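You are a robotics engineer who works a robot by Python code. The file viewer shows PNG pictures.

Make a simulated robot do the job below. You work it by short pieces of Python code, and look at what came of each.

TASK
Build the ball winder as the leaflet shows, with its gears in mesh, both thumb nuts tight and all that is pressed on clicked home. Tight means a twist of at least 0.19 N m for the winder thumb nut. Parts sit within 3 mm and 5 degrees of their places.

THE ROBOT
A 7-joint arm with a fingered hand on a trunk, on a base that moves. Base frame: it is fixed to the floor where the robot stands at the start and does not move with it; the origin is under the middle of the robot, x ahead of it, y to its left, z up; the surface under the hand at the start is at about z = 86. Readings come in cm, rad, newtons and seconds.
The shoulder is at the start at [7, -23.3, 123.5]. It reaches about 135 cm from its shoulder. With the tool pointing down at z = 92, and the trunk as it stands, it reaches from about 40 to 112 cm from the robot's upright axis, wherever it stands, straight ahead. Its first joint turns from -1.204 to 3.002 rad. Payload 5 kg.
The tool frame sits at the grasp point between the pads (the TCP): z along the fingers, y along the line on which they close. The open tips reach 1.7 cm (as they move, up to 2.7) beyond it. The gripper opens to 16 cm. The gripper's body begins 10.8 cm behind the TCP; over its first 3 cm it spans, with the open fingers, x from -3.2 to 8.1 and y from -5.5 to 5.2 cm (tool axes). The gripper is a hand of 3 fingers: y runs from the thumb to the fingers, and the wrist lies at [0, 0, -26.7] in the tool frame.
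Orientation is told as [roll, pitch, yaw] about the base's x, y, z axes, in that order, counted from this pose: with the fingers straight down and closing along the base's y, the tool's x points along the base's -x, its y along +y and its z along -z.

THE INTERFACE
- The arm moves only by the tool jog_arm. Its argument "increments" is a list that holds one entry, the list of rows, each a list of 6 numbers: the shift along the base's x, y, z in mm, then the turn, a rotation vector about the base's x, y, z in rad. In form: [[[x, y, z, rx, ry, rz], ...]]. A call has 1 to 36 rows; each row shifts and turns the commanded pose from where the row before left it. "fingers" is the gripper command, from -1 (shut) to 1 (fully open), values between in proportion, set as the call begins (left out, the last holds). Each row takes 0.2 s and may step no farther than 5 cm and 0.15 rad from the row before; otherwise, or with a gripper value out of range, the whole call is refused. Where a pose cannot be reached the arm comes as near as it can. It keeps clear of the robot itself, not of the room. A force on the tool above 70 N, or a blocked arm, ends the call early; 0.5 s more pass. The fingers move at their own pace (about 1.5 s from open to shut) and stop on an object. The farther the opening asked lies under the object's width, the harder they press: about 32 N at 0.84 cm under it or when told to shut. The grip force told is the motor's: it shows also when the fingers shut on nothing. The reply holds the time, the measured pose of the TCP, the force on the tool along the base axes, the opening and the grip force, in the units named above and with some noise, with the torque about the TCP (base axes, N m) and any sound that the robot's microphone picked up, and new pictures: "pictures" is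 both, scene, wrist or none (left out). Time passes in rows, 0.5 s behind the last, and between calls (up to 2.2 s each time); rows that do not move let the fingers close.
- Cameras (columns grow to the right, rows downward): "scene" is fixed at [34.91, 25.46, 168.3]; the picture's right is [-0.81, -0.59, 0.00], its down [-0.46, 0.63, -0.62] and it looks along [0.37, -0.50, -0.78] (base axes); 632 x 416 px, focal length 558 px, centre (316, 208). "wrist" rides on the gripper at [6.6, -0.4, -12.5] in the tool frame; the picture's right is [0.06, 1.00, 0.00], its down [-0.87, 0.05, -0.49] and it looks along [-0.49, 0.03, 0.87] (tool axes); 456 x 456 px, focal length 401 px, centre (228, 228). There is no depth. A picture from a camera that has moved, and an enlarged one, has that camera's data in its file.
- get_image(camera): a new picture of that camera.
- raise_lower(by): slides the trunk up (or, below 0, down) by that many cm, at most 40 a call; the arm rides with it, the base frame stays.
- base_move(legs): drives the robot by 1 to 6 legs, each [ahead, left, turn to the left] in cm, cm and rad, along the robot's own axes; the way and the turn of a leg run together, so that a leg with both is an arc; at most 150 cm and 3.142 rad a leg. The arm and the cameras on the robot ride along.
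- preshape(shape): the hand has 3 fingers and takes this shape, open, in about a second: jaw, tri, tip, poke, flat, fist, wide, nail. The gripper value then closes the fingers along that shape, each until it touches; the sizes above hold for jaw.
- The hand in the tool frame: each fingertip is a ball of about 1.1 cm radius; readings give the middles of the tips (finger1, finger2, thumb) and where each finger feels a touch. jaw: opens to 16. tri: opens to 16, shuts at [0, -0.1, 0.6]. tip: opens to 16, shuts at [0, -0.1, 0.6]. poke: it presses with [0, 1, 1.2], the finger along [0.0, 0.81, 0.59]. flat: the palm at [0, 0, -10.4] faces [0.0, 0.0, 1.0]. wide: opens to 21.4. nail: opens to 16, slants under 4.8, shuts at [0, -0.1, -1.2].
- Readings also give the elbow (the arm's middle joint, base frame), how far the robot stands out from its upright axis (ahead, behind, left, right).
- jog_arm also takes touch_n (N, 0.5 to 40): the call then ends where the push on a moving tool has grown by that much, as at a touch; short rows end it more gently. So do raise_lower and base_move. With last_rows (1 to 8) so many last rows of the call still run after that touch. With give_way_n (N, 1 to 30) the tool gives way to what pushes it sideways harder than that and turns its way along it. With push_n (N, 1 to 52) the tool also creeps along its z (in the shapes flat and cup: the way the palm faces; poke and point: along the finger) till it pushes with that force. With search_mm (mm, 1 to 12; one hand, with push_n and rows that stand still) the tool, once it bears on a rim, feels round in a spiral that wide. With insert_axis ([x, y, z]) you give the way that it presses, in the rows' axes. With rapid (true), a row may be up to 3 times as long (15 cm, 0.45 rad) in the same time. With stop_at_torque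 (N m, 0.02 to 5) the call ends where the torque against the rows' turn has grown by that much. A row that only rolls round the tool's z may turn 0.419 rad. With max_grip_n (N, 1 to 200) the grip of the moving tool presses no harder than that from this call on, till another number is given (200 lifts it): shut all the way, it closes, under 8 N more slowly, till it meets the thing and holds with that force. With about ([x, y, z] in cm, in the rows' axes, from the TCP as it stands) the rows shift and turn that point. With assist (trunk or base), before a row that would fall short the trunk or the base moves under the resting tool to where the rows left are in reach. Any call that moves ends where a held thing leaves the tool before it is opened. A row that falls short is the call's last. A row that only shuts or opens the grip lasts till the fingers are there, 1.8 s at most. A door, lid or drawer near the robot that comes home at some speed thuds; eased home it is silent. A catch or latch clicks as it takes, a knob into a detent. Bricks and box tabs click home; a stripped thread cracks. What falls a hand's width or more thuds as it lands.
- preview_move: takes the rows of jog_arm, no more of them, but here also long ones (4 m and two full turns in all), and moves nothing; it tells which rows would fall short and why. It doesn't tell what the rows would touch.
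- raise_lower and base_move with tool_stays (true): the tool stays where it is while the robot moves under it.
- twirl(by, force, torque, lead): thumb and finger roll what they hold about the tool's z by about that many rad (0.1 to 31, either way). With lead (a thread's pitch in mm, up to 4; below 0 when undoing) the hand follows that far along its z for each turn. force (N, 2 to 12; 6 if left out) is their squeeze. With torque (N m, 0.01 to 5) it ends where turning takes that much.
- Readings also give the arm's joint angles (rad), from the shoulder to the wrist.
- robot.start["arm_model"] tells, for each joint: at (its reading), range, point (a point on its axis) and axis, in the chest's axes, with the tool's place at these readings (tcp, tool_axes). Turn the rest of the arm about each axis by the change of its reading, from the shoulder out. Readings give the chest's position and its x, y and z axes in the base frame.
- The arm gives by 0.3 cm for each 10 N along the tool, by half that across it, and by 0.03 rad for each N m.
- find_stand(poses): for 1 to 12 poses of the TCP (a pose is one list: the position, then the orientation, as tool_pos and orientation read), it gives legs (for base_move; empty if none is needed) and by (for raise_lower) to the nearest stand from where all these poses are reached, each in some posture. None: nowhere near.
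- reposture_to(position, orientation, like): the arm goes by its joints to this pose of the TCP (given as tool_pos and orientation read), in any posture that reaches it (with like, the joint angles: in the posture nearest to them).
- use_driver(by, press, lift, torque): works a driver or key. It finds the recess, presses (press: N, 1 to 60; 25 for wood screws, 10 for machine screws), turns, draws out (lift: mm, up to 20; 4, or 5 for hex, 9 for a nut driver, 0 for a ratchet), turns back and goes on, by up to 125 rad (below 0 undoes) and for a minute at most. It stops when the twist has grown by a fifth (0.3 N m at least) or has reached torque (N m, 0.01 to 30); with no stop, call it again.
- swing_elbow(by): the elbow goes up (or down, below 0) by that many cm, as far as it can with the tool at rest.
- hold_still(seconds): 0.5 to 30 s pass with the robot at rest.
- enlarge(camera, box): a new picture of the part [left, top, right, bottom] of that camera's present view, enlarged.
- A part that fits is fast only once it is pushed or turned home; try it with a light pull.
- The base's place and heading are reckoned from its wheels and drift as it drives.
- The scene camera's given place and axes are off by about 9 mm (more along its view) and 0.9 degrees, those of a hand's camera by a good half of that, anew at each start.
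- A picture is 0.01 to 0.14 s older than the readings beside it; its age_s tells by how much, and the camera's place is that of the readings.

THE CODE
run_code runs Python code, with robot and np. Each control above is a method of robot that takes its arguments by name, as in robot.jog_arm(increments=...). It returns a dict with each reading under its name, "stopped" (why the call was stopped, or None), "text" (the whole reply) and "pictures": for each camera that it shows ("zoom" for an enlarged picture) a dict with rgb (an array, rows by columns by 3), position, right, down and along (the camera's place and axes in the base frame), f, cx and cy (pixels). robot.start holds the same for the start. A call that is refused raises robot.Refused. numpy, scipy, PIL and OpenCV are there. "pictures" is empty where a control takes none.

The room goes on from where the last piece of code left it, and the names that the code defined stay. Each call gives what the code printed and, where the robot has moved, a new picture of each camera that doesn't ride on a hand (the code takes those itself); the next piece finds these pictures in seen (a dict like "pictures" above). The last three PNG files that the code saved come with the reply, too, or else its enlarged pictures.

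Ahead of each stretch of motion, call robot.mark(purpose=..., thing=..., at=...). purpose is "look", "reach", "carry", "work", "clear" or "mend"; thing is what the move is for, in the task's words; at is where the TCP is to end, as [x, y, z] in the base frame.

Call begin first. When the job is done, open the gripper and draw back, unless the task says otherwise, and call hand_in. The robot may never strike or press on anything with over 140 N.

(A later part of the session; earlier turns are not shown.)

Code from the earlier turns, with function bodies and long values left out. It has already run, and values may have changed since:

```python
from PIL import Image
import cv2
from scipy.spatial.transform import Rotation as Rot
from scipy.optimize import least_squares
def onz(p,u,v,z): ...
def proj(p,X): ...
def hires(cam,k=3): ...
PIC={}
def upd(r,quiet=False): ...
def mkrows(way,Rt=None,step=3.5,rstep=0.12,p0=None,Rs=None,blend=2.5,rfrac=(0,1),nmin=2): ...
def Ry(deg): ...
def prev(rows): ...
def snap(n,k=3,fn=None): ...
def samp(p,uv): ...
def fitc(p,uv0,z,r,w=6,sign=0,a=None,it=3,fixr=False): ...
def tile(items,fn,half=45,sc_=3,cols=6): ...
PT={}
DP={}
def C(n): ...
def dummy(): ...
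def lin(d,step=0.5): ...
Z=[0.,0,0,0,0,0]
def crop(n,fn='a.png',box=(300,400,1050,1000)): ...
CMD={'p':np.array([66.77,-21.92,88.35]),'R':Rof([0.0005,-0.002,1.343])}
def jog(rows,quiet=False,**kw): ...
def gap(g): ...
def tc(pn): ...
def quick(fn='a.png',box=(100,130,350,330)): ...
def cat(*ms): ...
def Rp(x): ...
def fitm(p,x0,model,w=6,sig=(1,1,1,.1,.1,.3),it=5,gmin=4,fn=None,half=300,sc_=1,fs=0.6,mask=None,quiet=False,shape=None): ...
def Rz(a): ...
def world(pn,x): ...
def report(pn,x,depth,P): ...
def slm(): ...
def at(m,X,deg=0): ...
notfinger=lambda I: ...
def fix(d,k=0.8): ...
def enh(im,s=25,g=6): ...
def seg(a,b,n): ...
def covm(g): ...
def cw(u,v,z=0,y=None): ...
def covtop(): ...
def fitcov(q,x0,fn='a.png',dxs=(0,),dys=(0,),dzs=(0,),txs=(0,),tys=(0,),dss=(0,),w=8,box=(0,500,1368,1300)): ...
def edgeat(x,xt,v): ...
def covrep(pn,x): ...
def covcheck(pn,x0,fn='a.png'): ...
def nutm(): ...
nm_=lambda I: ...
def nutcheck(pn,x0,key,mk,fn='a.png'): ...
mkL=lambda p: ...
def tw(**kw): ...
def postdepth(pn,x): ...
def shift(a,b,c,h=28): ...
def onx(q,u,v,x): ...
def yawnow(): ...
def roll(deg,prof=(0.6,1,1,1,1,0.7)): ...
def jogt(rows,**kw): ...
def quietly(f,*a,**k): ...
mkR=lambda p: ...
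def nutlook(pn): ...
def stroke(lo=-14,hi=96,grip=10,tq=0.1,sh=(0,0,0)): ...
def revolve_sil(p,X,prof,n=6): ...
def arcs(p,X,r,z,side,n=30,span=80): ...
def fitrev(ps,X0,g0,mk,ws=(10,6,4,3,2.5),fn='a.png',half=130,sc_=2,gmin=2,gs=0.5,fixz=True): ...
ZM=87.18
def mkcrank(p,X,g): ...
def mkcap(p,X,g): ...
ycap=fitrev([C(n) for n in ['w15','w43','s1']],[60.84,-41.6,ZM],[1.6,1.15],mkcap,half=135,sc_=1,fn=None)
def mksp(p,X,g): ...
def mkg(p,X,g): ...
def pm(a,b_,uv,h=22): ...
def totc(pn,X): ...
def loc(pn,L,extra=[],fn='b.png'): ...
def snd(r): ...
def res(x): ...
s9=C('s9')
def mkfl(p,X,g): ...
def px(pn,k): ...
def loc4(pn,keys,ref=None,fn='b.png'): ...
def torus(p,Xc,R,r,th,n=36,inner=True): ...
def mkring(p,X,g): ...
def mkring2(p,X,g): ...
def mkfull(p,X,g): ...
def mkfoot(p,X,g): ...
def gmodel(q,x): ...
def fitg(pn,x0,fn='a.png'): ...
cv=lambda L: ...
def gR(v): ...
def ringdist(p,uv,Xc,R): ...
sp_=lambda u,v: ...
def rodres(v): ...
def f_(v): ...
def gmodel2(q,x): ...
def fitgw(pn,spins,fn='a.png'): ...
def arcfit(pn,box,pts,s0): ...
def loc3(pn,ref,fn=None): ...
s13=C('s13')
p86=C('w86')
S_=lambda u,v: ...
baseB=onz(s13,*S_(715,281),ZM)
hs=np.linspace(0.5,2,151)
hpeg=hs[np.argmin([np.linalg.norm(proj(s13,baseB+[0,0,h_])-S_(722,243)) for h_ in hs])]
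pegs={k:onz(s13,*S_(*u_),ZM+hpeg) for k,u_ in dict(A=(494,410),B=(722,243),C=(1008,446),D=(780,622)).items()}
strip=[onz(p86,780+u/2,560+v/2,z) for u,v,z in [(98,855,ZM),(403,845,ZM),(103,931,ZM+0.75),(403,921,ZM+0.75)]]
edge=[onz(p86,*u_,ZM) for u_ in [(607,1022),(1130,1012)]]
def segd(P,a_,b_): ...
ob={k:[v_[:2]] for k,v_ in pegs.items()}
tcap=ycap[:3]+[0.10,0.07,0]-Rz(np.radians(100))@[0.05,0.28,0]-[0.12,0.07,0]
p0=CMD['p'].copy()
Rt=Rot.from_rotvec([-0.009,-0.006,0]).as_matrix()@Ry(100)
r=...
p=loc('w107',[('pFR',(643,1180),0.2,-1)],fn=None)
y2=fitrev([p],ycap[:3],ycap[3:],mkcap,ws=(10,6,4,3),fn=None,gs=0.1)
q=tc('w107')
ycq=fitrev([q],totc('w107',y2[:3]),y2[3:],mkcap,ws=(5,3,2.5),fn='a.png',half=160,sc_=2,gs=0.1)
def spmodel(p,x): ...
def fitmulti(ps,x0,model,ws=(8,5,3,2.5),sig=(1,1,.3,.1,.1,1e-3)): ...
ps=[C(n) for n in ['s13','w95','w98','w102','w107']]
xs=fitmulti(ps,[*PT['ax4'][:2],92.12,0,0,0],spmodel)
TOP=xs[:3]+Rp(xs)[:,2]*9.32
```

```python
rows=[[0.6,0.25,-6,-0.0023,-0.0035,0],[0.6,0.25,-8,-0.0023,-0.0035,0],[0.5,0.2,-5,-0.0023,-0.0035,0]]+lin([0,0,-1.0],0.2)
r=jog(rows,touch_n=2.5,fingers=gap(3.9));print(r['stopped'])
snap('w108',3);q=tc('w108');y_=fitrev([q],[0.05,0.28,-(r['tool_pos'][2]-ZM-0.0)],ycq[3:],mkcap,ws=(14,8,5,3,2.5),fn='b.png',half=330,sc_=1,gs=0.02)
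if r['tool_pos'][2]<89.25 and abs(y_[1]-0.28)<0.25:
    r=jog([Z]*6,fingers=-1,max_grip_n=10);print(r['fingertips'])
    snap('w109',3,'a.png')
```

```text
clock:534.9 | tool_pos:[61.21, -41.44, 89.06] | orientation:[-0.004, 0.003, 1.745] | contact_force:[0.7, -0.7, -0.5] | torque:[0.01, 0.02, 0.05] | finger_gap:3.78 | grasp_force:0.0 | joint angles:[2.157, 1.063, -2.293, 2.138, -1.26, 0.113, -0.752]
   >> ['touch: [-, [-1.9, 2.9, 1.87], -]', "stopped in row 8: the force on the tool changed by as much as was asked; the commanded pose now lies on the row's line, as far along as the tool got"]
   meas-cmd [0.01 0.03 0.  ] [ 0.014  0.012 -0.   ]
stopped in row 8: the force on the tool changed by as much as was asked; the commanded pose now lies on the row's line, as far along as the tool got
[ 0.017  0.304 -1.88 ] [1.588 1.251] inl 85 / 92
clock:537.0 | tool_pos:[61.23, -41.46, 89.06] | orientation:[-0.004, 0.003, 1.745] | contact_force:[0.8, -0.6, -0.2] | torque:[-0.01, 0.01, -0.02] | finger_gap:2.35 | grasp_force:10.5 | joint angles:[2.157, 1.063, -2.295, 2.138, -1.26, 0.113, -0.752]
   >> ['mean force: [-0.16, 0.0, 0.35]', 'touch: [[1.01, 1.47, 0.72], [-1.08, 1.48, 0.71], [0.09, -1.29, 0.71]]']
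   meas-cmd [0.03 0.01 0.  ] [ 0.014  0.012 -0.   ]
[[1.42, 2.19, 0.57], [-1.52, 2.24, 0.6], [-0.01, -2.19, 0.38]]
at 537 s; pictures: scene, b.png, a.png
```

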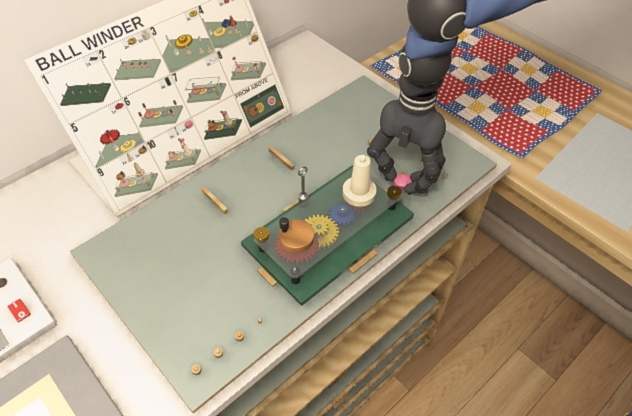

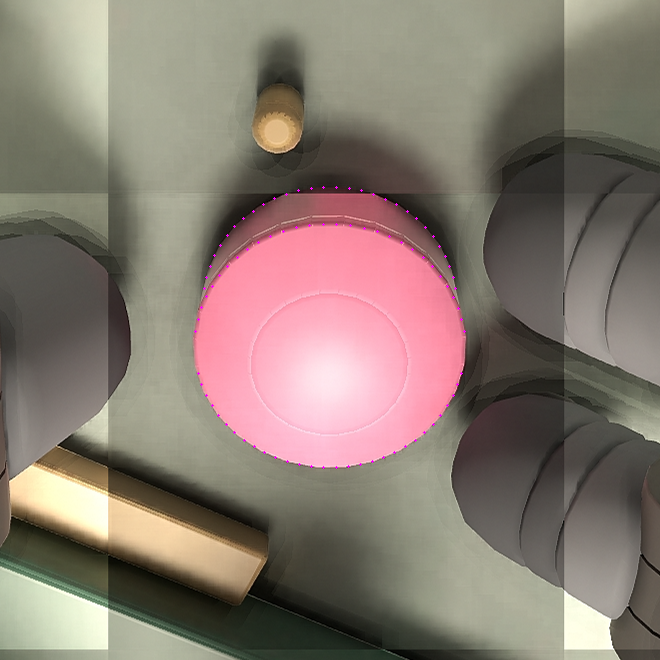

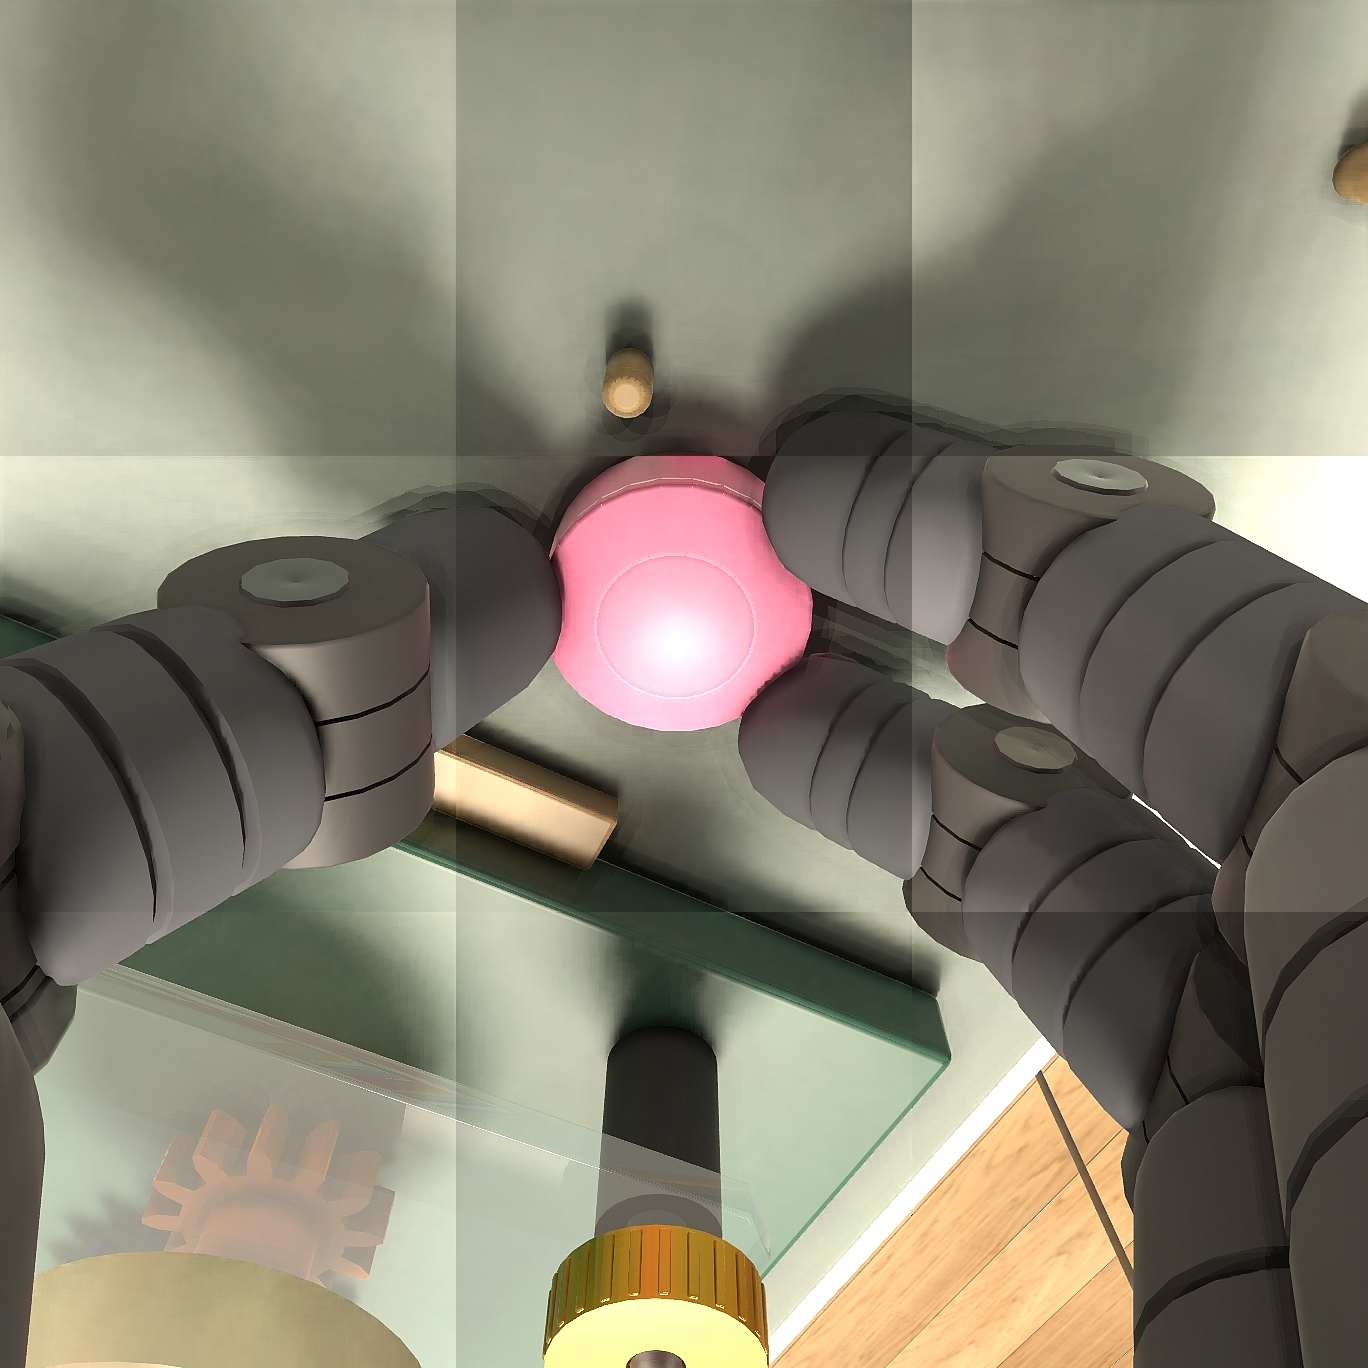

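```python
ax_=np.array([-np.sin(np.radians(10)),np.cos(np.radians(10))])*0.021
r=jog([[0,0,-1.0,ax_[0],ax_[1],0]]*2+[Z],max_grip_n=3);print(r['fingertips'])
r=jog([Z]*2,max_grip_n=9);print(r['fingertips'])
robot.mark(purpose='carry',thing='cap',at=[64.7,-31.1,102.5])
r=jog(lin([0,0,1.2],0.6));print(r['fingertips'])
snap('w110',3);crop('w110','a.png',(400,300,1000,900))
```

```text
clock:538.1 | tool_pos:[61.33, -41.48, 89.1] | orientation:[0.035, 0.004, 1.747] | contact_force:[-1.6, 0.8, 3.3] | torque:[0.03, -0.09, 0.06] | finger_gap:2.52 | grasp_force:3.6 | joint angles:[2.149, 1.038, -2.295, 2.112, -1.276, 0.15, -0.761]
   >> ['touch: [[0.92, 1.63, 0.72], [-1.0, 1.51, 0.73], [-0.07, -1.84, 1.13]]']
   meas-cmd [ 0.13 -0.01  0.24] [0.013 0.009 0.001]
[[1.55, 2.26, 0.56], [-1.47, 2.23, 0.57], [-0.01, -2.19, 0.38]]
clock:538.7 | tool_pos:[61.37, -41.47, 89.12] | orientation:[0.035, 0.004, 1.747] | contact_force:[0.4, 1.1, 3.7] | torque:[0.05, -0.07, 0.02] | finger_gap:2.4 | grasp_force:9.1 | joint angles:[2.149, 1.038, -2.293, 2.112, -1.276, 0.15, -0.759]
   >> ['mean force: [-0.69, 1.73, 3.84]', 'touch: [[0.95, 1.58, 0.68], [-1.05, 1.46, 0.71], [0.02, -1.57, 1.05]]']
   meas-cmd [ 0.17 -0.    0.26] [0.013 0.009 0.001]
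[[1.44, 2.19, 0.64], [-1.47, 2.23, 0.57], [-0.01, -2.19, 0.38]]
clock:539.7 | tool_pos:[61.27, -41.4, 90.24] | orientation:[0.039, 0.006, 1.746] | contact_force:[0.1, 0.4, 0.0] | torque:[-0.03, -0.01, 0.01] | finger_gap:2.3 | grasp_force:9.1 | joint angles:[2.162, 1.04, -2.285, 2.115, -1.297, 0.168, -0.757]
   >> ['touch: [[1.03, 1.53, 0.71], [-1.13, 1.52, 0.68], [0.0, -1.31, 0.78]]']
   meas-cmd [0.07 0.07 0.18] [ 0.01   0.013 -0.   ]
[[1.44, 2.19, 0.64], [-1.51, 2.16, 0.64], [0.02, -2.25, 0.5]]
at 540 s; pictures: scene, a.png
```

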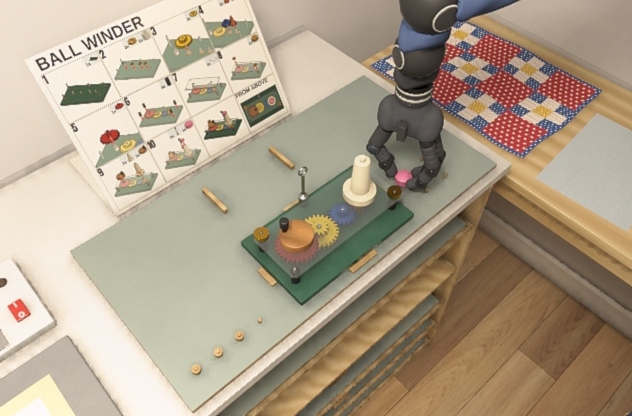

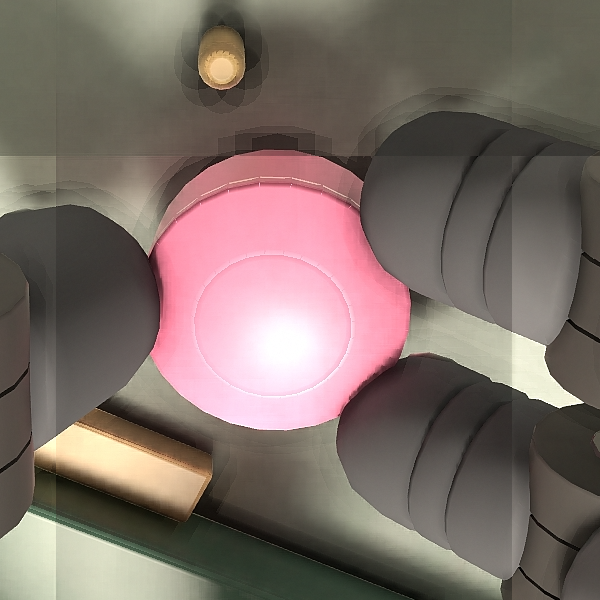

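```python
q=tc('w108');X,rr,e,c=fitc(q,(682,626),-0.35,0.89,w=6);print(X,rr,e,c)
hs=np.linspace(1.3,1.9,61);hd=hs[np.argmin([abs(onz(q,*c,-1.88+h_)[0]-y_[0]) for h_ in hs])];Xd,rd,_,_=fitc(q,c,-1.88+hd,0.89,w=3);print('dome',hd,rd,Xd)
def capmodel():
    cam=dict(position=np.array([-6.1,-0.5,14.0]));O=np.zeros(3)
    return cat(arcs(cam,O,1.588,0,'near',30),arcs(cam,O,1.578,1.251,'near',30),arcs(cam,O,1.578,1.251,'far',30),arcs(cam,O,rd,hd,'near',16),arcs(cam,O,rd,hd,'far',16))
pink=lambda I:(I[...,0]>I[...,1]+18)
def fitcap(pn,x0,fn='a.png'):
    q=tc(pn);im=q['rgb'].astype(int);dark=cv2.dilate(cv2.morphologyEx(((im.max(2)<125)&(im[...,0]-im[...,1]<16)&(im[...,1]-im[...,0]<3)).astype(np.uint8),cv2.MORPH_OPEN,np.ones((21,21))),np.ones((7,7)))
    x=np.array(x0,float);P,T=capmodel()
    for w in (8,4,2.5):
        u_=proj(q,x[:3]+P@Rp(x).T).round().astype(int);ok=dark[u_[:,1],u_[:,0]]==0
        x,_,_=fitm(q,x,(P[ok],T[ok]),w=w,sig=(.3,.3,.15,.1,.1,.001),it=3,gmin=2,quiet=w>3,fn=fn if w<3 else None,half=200,sc_=2)
    return x
xc8=fitcap('w108',[0.02,0.3,-1.88,0,0,0],None);xc9=fitcap('w109',[0.02,0.27,-1.88,0,0,0],None);xc=fitcap('w110',[0.02,0.3,-1.9,0.03,0,0])
r=robot.hold_still(seconds=1.5);upd(r,False)
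snap('w111',3);xc2=fitcap('w111',xc,'b.png')
```

```text
[ 0.056  0.301 -0.35 ] 0.9025209920694742 0.260299676247282 [677.293 628.798]
dome 1.6099999999999999 0.8966431487129487 [ 0.016  0.299 -0.27 ]
fitm [ 0.008  0.304 -1.87 ] tilt [0.2 0.1] spin -0.0 inl 91 / 98 
fitm [ 0.025  0.301 -1.863] tilt [ 0.7 -0.5] spin -0.0 inl 78 / 85 
fitm [ 0.029  0.299 -1.893] tilt [ 1.9 -0.5] spin 0.0 inl 86 / 96 
clock:541.2 | tool_pos:[61.27, -41.41, 90.23] | orientation:[0.039, 0.006, 1.746] | contact_force:[-0.3, -0.4, 0.2] | torque:[-0.04, 0.0, 0.03] | finger_gap:2.3 | grasp_force:8.6 | joint angles:[2.162, 1.04, -2.285, 2.115, -1.297, 0.168, -0.757]
   >> ['mean force: [0.12, -0.1, -0.18]', 'touch: [[0.95, 1.49, 0.63], [-1.05, 1.48, 0.72], [0.07, -1.32, 0.77]]']
fitm [ 0.03   0.298 -1.897] tilt [ 1.8 -0.5] spin 0.0 inl 83 / 93
at 541 s; pictures: scene, a.png, b.png
```

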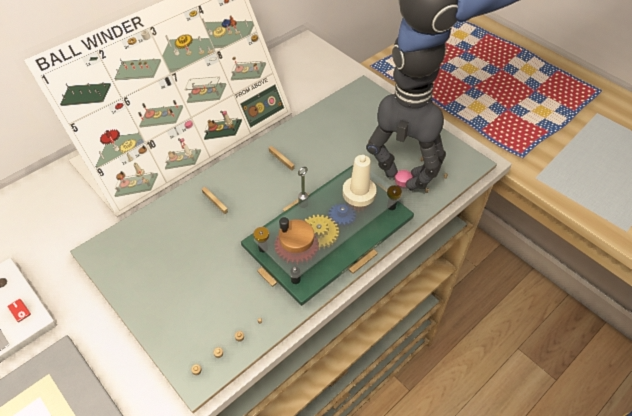

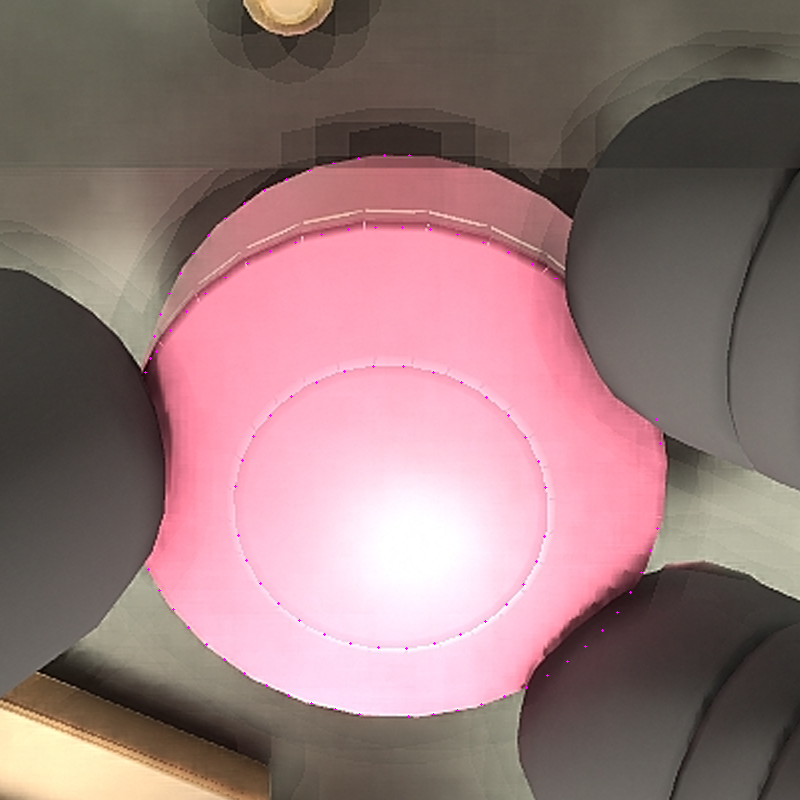

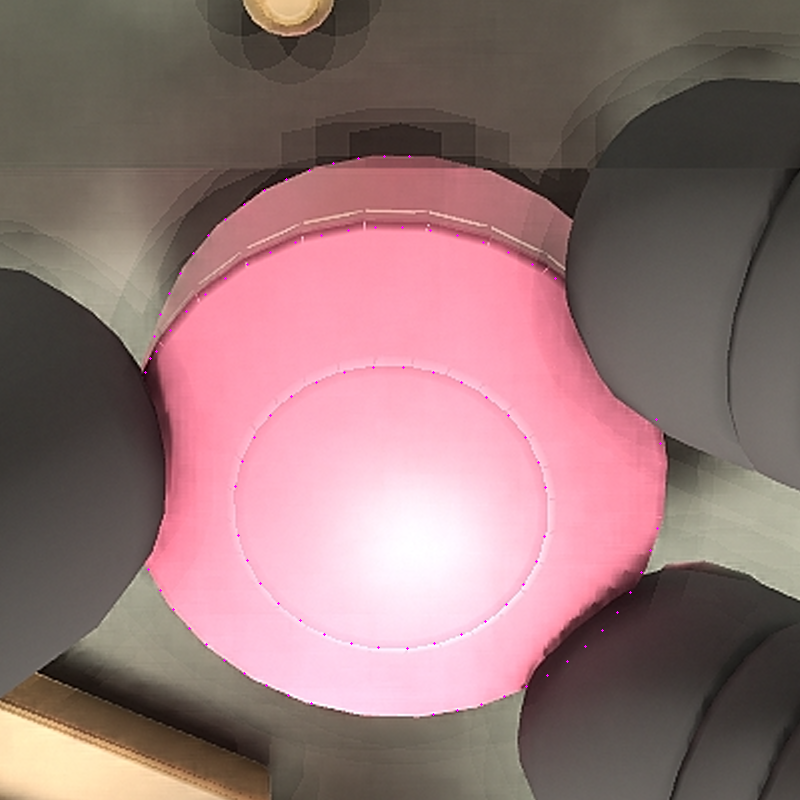

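```python
DP['w111']=np.zeros(6);X_,Rw_=world('w111',xc2);print('cap axis',Rw_[:,2])
Tq=world('w111',np.zeros(6))[0];sh=TOP+[0,0,0.75]-X_;print(sh)
tt=CMD['p']+sh+[-0.12+0.05,0,0.1];print(tt)
rv=np.cross(Rw_[:,2],[0,0,1]);Rt=Rot.from_rotvec(rv).as_matrix()@CMD['R']
robot.mark(purpose='carry',thing='cap',at=[float(tt[0]),float(tt[1]),102.5])
p0=CMD['p'].copy();rows=mkrows([[p0[0],p0[1],105.6],[tt[0],tt[1],105.6],tt+[0,0,0.6]],Rt,blend=4,step=3.0)+lin([0,0,-0.6],0.3);print(len(rows));prev(rows)
r=jog(rows);print(snd(r))
snap('w112',3,'a.png');xc=fitcap('w112',xc2,None)
```

```text
cap axis [0.071 0.009 0.997]
[ 3.596 10.376 13.875]
[ 64.726 -31.091 104.035]
13
every row is in reach
fingertips at the last pose, as now bent (base frame): [[62.9, -32.9, 103.5], [62.4, -30.0, 103.5], [67.0, -30.7, 103.7]]
clock:544.3 | tool_pos:[64.86, -30.91, 104.28] | orientation:[-0.03, 0.004, 1.743] | contact_force:[0.0, -1.2, -0.3] | torque:[-0.02, -0.02, 0.03] | finger_gap:2.3 | grasp_force:8.9 | joint angles:[2.33, 0.857, -2.203, 2.124, -1.29, 0.354, -0.572]
   >> ['touch: [[1.0, 1.45, 0.71], [-1.1, 1.52, 0.7], [0.0, -1.32, 0.81]]']
   meas-cmd [0.13 0.18 0.24] [ 0.016  0.016 -0.002]
[]
fitm [ 0.025  0.305 -1.905] tilt [ 2.5 -0.4] spin -0.0 inl 89 / 98
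at 544 s; pictures: scene, a.png
```

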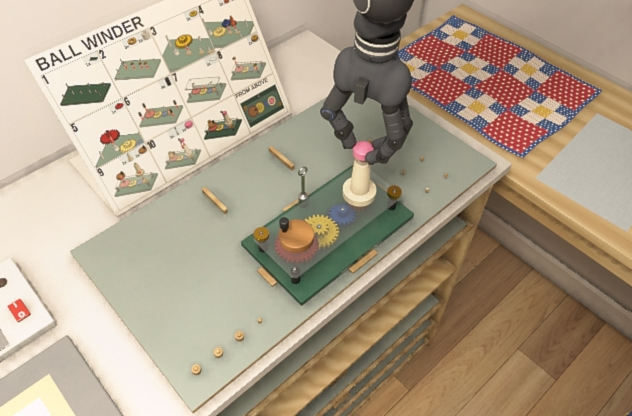

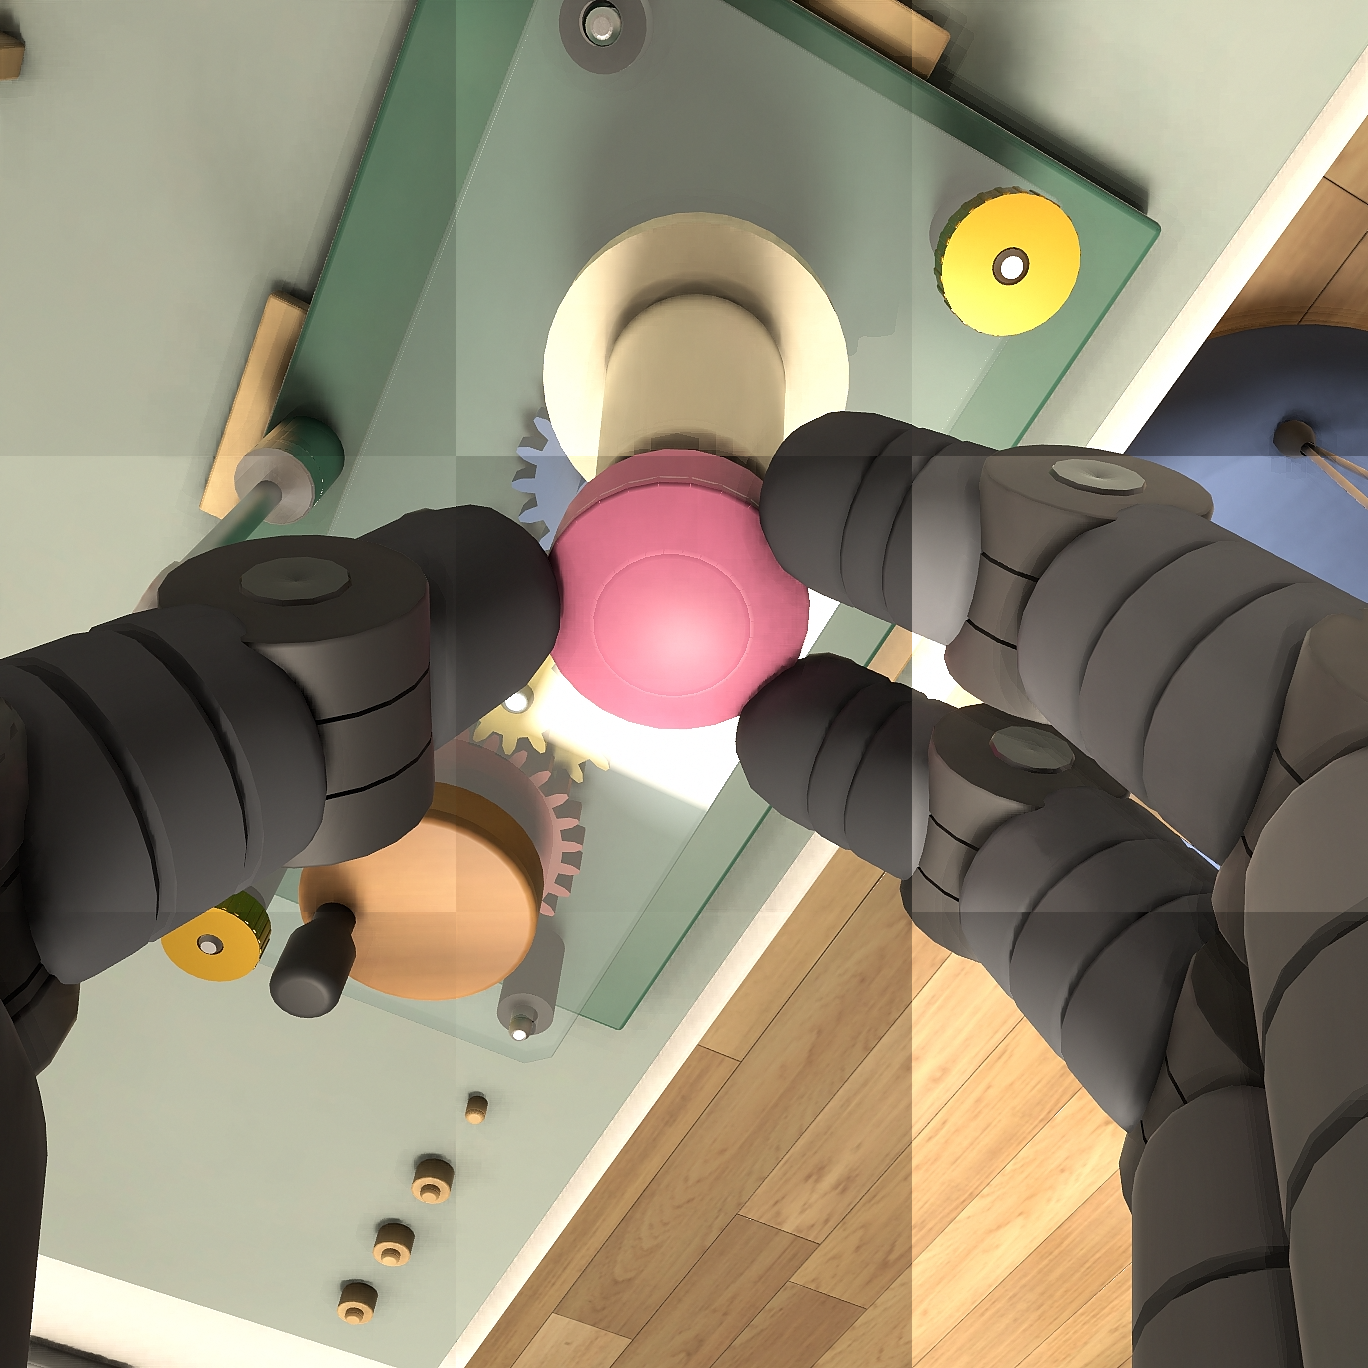

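```python
p=loc('w112',[('pBR',(600,24),0.2,0),('pFR',(1012,267),0.2,-1),('pBL',(208,947),0.2,-1),('pFL',(519,1034),0.18,-1)],fn=None)
def spmodel2(p,x):
    R=Rp(x);cam=dict(position=R.T@(p['position']-x[:3]));O=np.zeros(3)
    return cat(arcs(cam,O,2.915,0,'near',30),arcs(cam,O,2.9,1.29,'near',30),arcs(cam,O,1.625,1.29,'near',14),revolve_sil(cam,O,[((1.625,1.3),(1.475,4.8))],20))
xs2=fitmulti([C('s13'),C('w95'),C('w107'),p],xs,spmodel);print('top',xs2[:3]+Rp(xs2)[:,2]*9.32)
xs3=fitmulti([p],xs,spmodel2,sig=(.3,.3,.03,.01,.01,1e-3));print('top',xs3[:3]+Rp(xs3)[:,2]*9.32)
d,axs,sp,B=report('w112',xc,0,TOP)
uvs=proj(s9,TOP)/4;z=robot.enlarge(camera='scene',box=[int(uvs[0]-24),int(uvs[1]-16),int(uvs[0]+24),int(uvs[1]+16)])['pictures']['zoom'];Image.fromarray(z['rgb']).save('b.png')
tile([(p,proj(p,xs3[:3]+[0,0,4.5]),[proj(p,xs3[:3]+spmodel2(p,xs3)[0]@Rp(xs3).T)],'')],'a.png',half=220,sc_=2)
```

```text
pBR 0.25 0.46 [600.076  23.605] [ 0.127 -0.18   0.   ]
pFR 0.2 0.04 [1012.066  267.634] [ 0.093 -0.12   0.   ]
pBL 0.19 0.19 [208.575 947.584] [ 0.101 -0.178  0.   ]
pFL 0.18 0.25 [ 519.408 1035.022] [ 0.127 -0.206  0.   ]
locate w112 [ 0.003  0.001  0.    -0.106  0.123 -0.013] {'pBR': [0.5, 1.9], 'pFR': [-0.1, -1.7], 'pBL': [-0.4, -0.2], 'pFL': [0.0, 0.4]}
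[ 64.329 -31.136  92.255] tilt [0.61 0.14] inl 286 / 340
top [ 64.351 -31.235 101.575]
[ 64.339 -31.181  92.752] tilt [4.56 0.66] inl 75 / 105
top [ 64.446 -31.922 102.042]
axis [ 0.012 -0.004  1.   ] spin 100.02 mouth [ 64.376 -31.142 102.22 ] pin-mouth [-0.019 -0.081 -0.634]
at 544 s; pictures: b.png, a.png
```

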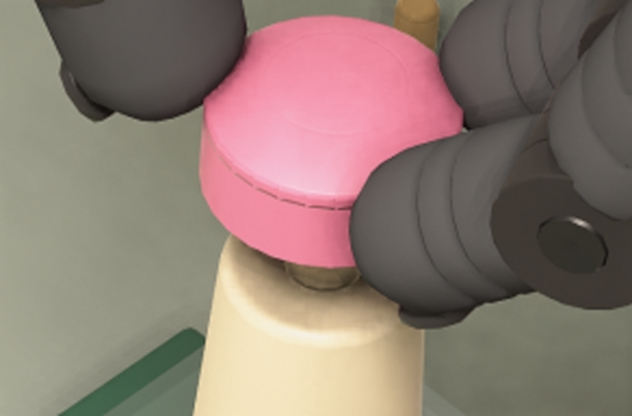

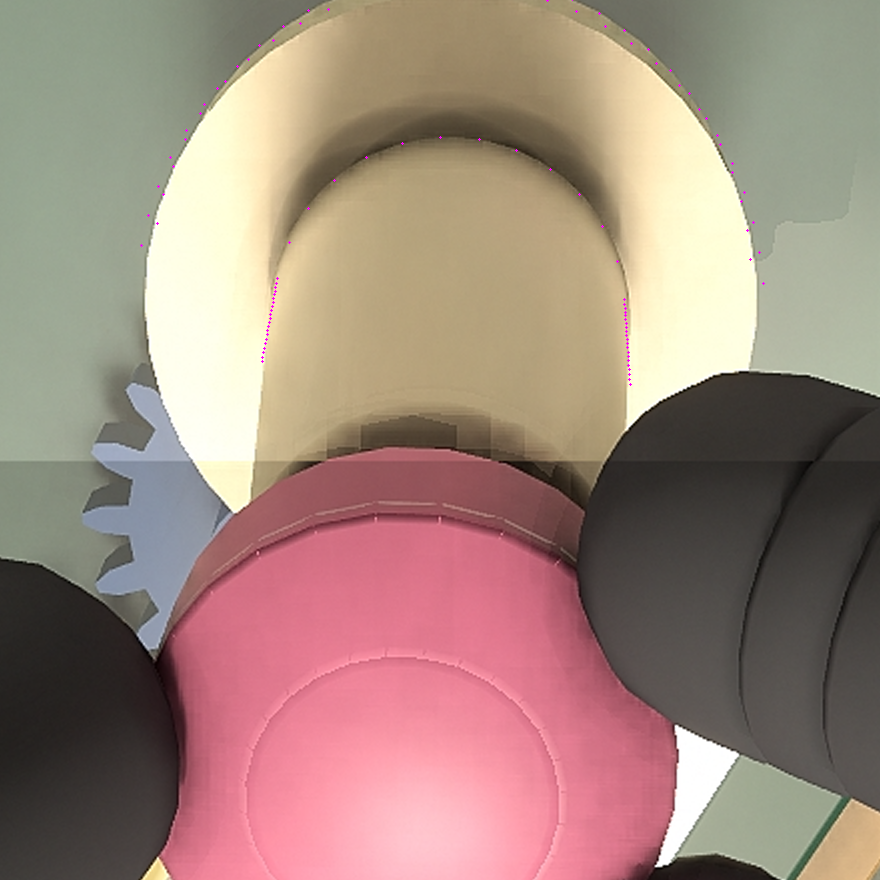

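```python
robot.mark(purpose='work',thing='cap',at=[64.7,-31.15,102.6])
rows=[[-0.15,-0.3,-1.8,-0.002,-0.005,0]]*2+lin([0,0,-1.35],0.15)
r=jog(rows,touch_n=3.5);print(snd(r),CMD['p'])
z=robot.enlarge(camera='scene',box=[int(uvs[0]-24),int(uvs[1]-16),int(uvs[0]+24),int(uvs[1]+16)])['pictures']['zoom'];Image.fromarray(z['rgb']).save('b.png')
quick(box=(130,60,330,260))
```

```text
clock:547.4 | tool_pos:[64.85, -31.14, 102.75] | orientation:[-0.046, 0.013, 1.743] | contact_force:[0.0, 0.3, 2.8] | torque:[-0.02, 0.01, 0.01] | finger_gap:2.27 | grasp_force:8.7 | joint angles:[2.307, 0.862, -2.204, 2.138, -1.279, 0.311, -0.562]
   >> ['touch: [[0.97, 1.52, 0.61], [-1.16, 1.47, 0.6], [-0.04, -1.28, 0.78]]', "stopped in row 11: the force on the tool changed by as much as was asked; the commanded pose now lies on the row's line, as far along as the tool got"]
   meas-cmd [0.15 0.01 0.  ] [ 0.014  0.009 -0.001]
[] [ 64.696 -31.151 102.75 ]
at 547 s; pictures: scene, b.png, a.png
```

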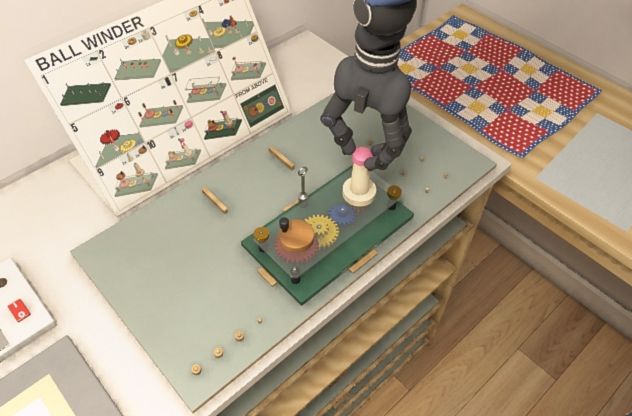

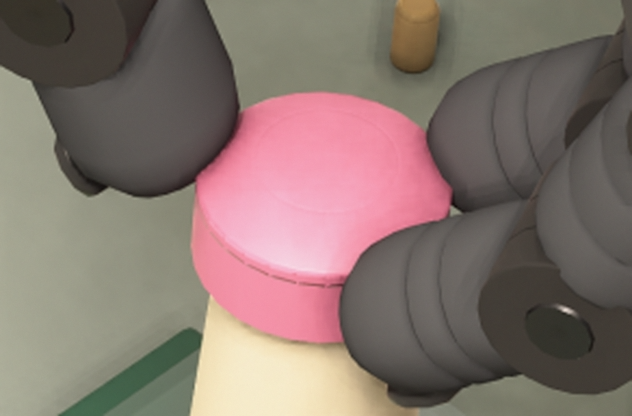

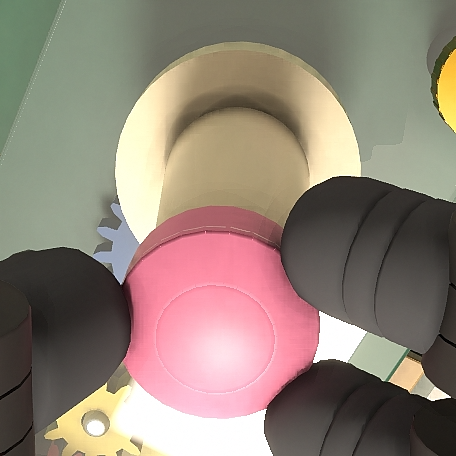

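```python
for i in range(4):
    r=jog([[0,0,-1.0,0,0,0]]*2,max_grip_n=17);print(snd(r),CMD['p'])
    if snd(r) or r['finger_gap']<2.0 or r['contact_force'][2]>17 or np.hypot(*r['contact_force'][:2])>3: break
z=robot.enlarge(camera='scene',box=[int(uvs[0]-24),int(uvs[1]-16),int(uvs[0]+24),int(uvs[1]+16)])['pictures']['zoom'];Image.fromarray(z['rgb']).save('b.png')
```

```text
clock:548.1 | tool_pos:[64.87, -31.11, 102.67] | orientation:[-0.046, 0.013, 1.743] | contact_force:[0.4, 1.2, 6.6] | torque:[0.04, 0.0, -0.01] | finger_gap:2.28 | grasp_force:16.8 | joint angles:[2.306, 0.862, -2.204, 2.138, -1.279, 0.309, -0.562]
   >> ['touch: [[0.98, 1.52, 0.63], [-1.12, 1.49, 0.56], [-0.02, -1.31, 0.63]]']
   meas-cmd [0.17 0.04 0.12] [ 0.014  0.009 -0.001]
[] [ 64.696 -31.151 102.55 ]
clock:548.9 | tool_pos:[64.88, -30.96, 102.48] | orientation:[-0.046, 0.013, 1.743] | contact_force:[0.9, -0.5, 9.4] | torque:[0.02, 0.02, 0.02] | finger_gap:2.36 | grasp_force:16.6 | joint angles:[2.302, 0.862, -2.203, 2.14, -1.278, 0.305, -0.559]
   >> ['touch: [[0.99, 1.53, 0.54], [-1.01, 1.55, 0.59], [0.04, -1.32, 0.73]]', 'heard: snap']
   meas-cmd [0.18 0.19 0.13] [ 0.014  0.009 -0.001]
['heard: snap'] [ 64.696 -31.151 102.35 ]
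at 549 s; pictures: scene, b.png
```

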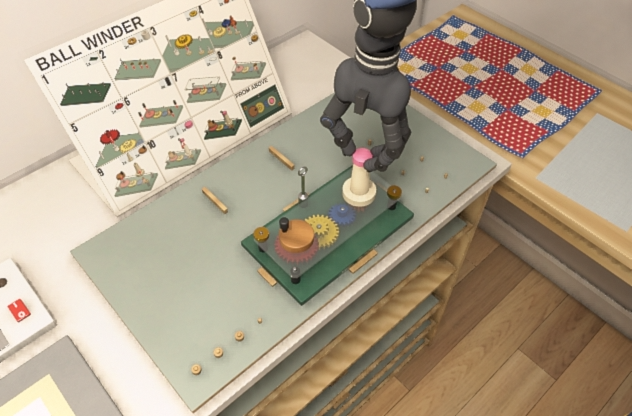

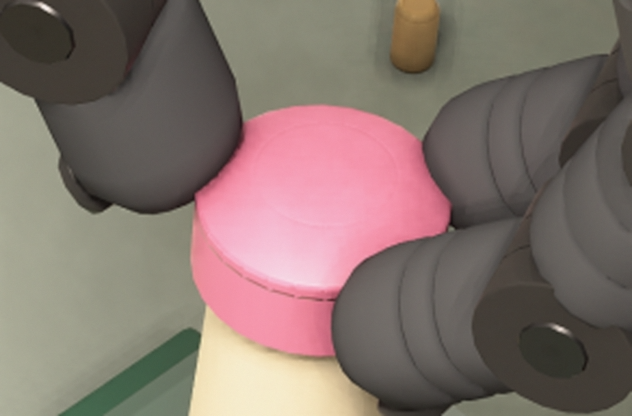

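```python
bx=[320,140,404,222]
z1=robot.enlarge(camera='scene',box=bx)['pictures']['zoom']['rgb']
r=jog(lin([0,0,0.66],0.165),max_grip_n=12);print(snd(r),CMD['p'])
z2=robot.enlarge(camera='scene',box=bx)['pictures']['zoom']['rgb']
Image.fromarray(np.hstack([z1,z2])).save('a.png')
```

```text
clock:550.0 | tool_pos:[64.86, -31.08, 102.77] | orientation:[-0.046, 0.013, 1.743] | contact_force:[0.4, -0.7, -0.5] | torque:[0.01, -0.03, 0.0] | finger_gap:2.23 | grasp_force:12.4 | joint angles:[2.307, 0.864, -2.199, 2.14, -1.283, 0.312, -0.562]
   >> ['touch: [[0.93, 1.54, 0.67], [-1.18, 1.5, 0.7], [0.01, -1.36, 0.81]]']
   meas-cmd [ 0.16  0.07 -0.24] [ 0.014  0.009 -0.001]
[] [ 64.696 -31.151 103.01 ]
at 550 s; pictures: scene, a.png
```

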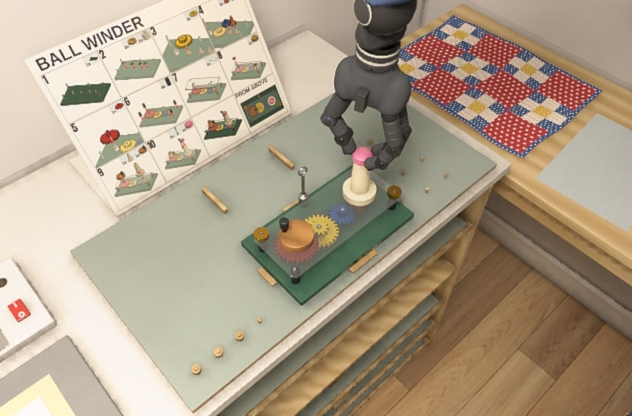

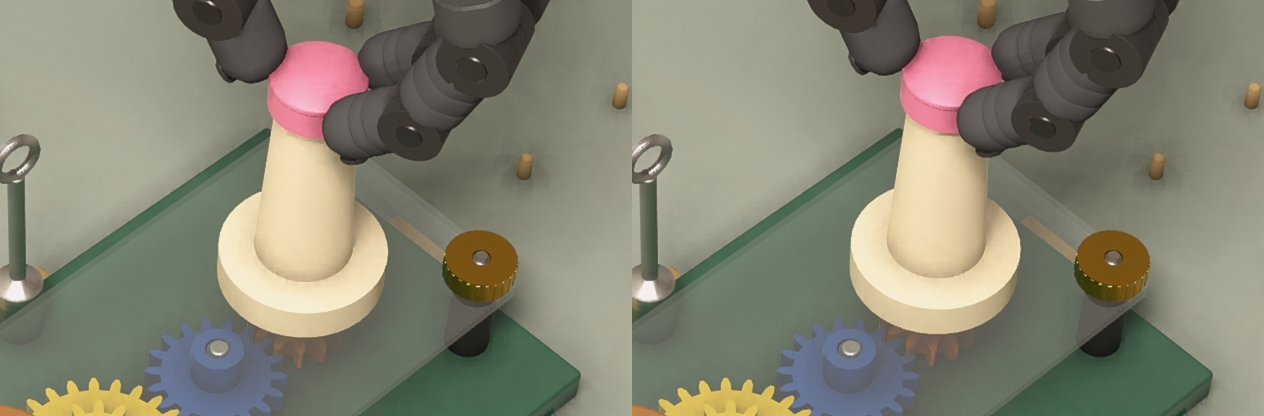

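```python
r=jog(lin([0,0,-0.38],0.19));print(snd(r))
robot.mark(purpose='clear',thing='cap',at=[66.0,-32.0,115.0])
r=jog([Z]*2,fingers=gap(4.4));print(snd(r))
p0=CMD['p'].copy()
r=jog(mkrows([p0+[0,0,5],[66.0,-32.0,115.0]],Ry(90),step=2.6,rfrac=(0.3,1)),fingers=1);print(snd(r))
snap('w113',3,'a.png');PIC['s14']=hires('scene',4)
Image.fromarray(PIC['s14']['rgb'][540:1250,900:1750]).resize((1700,1420),Image.LANCZOS).save('b.png')
```

```text
clock:550.8 | tool_pos:[64.91, -31.07, 102.66] | orientation:[-0.046, 0.013, 1.743] | contact_force:[0.2, 0.7, 2.2] | torque:[0.01, -0.04, -0.01] | finger_gap:2.24 | grasp_force:12.1 | joint angles:[2.304, 0.864, -2.199, 2.14, -1.281, 0.307, -0.562]
   >> ['touch: [[0.91, 1.55, 0.69], [-1.05, 1.49, 0.59], [0.04, -1.34, 0.86]]']
   meas-cmd [0.21 0.08 0.03] [ 0.014  0.009 -0.001]
[]
clock:552.2 | tool_pos:[64.82, -31.19, 102.5] | orientation:[-0.046, 0.013, 1.743] | contact_force:[-0.2, 0.0, -0.6] | torque:[0.03, -0.03, 0.02] | finger_gap:4.38 | grasp_force:0.0 | joint angles:[2.302, 0.864, -2.201, 2.14, -1.281, 0.307, -0.562]
   >> ['mean force: [-0.02, 0.01, 1.05]']
   meas-cmd [ 0.12 -0.04 -0.13] [ 0.014  0.009 -0.001]
[]
clock:554.2 | tool_pos:[66.05, -32.12, 114.79] | orientation:[0.011, -0.013, 1.573] | contact_force:[0.3, 0.0, -0.2] | torque:[0.01, -0.02, 0.01] | finger_gap:15.94 | grasp_force:0.1 | joint angles:[2.501, 0.791, -2.262, 2.004, -1.346, 0.576, -0.518]
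   meas-cmd [ 0.05 -0.12 -0.21] [0.013 0.011 0.002]
[]
at 554 s; pictures: scene, a.png, b.png
```

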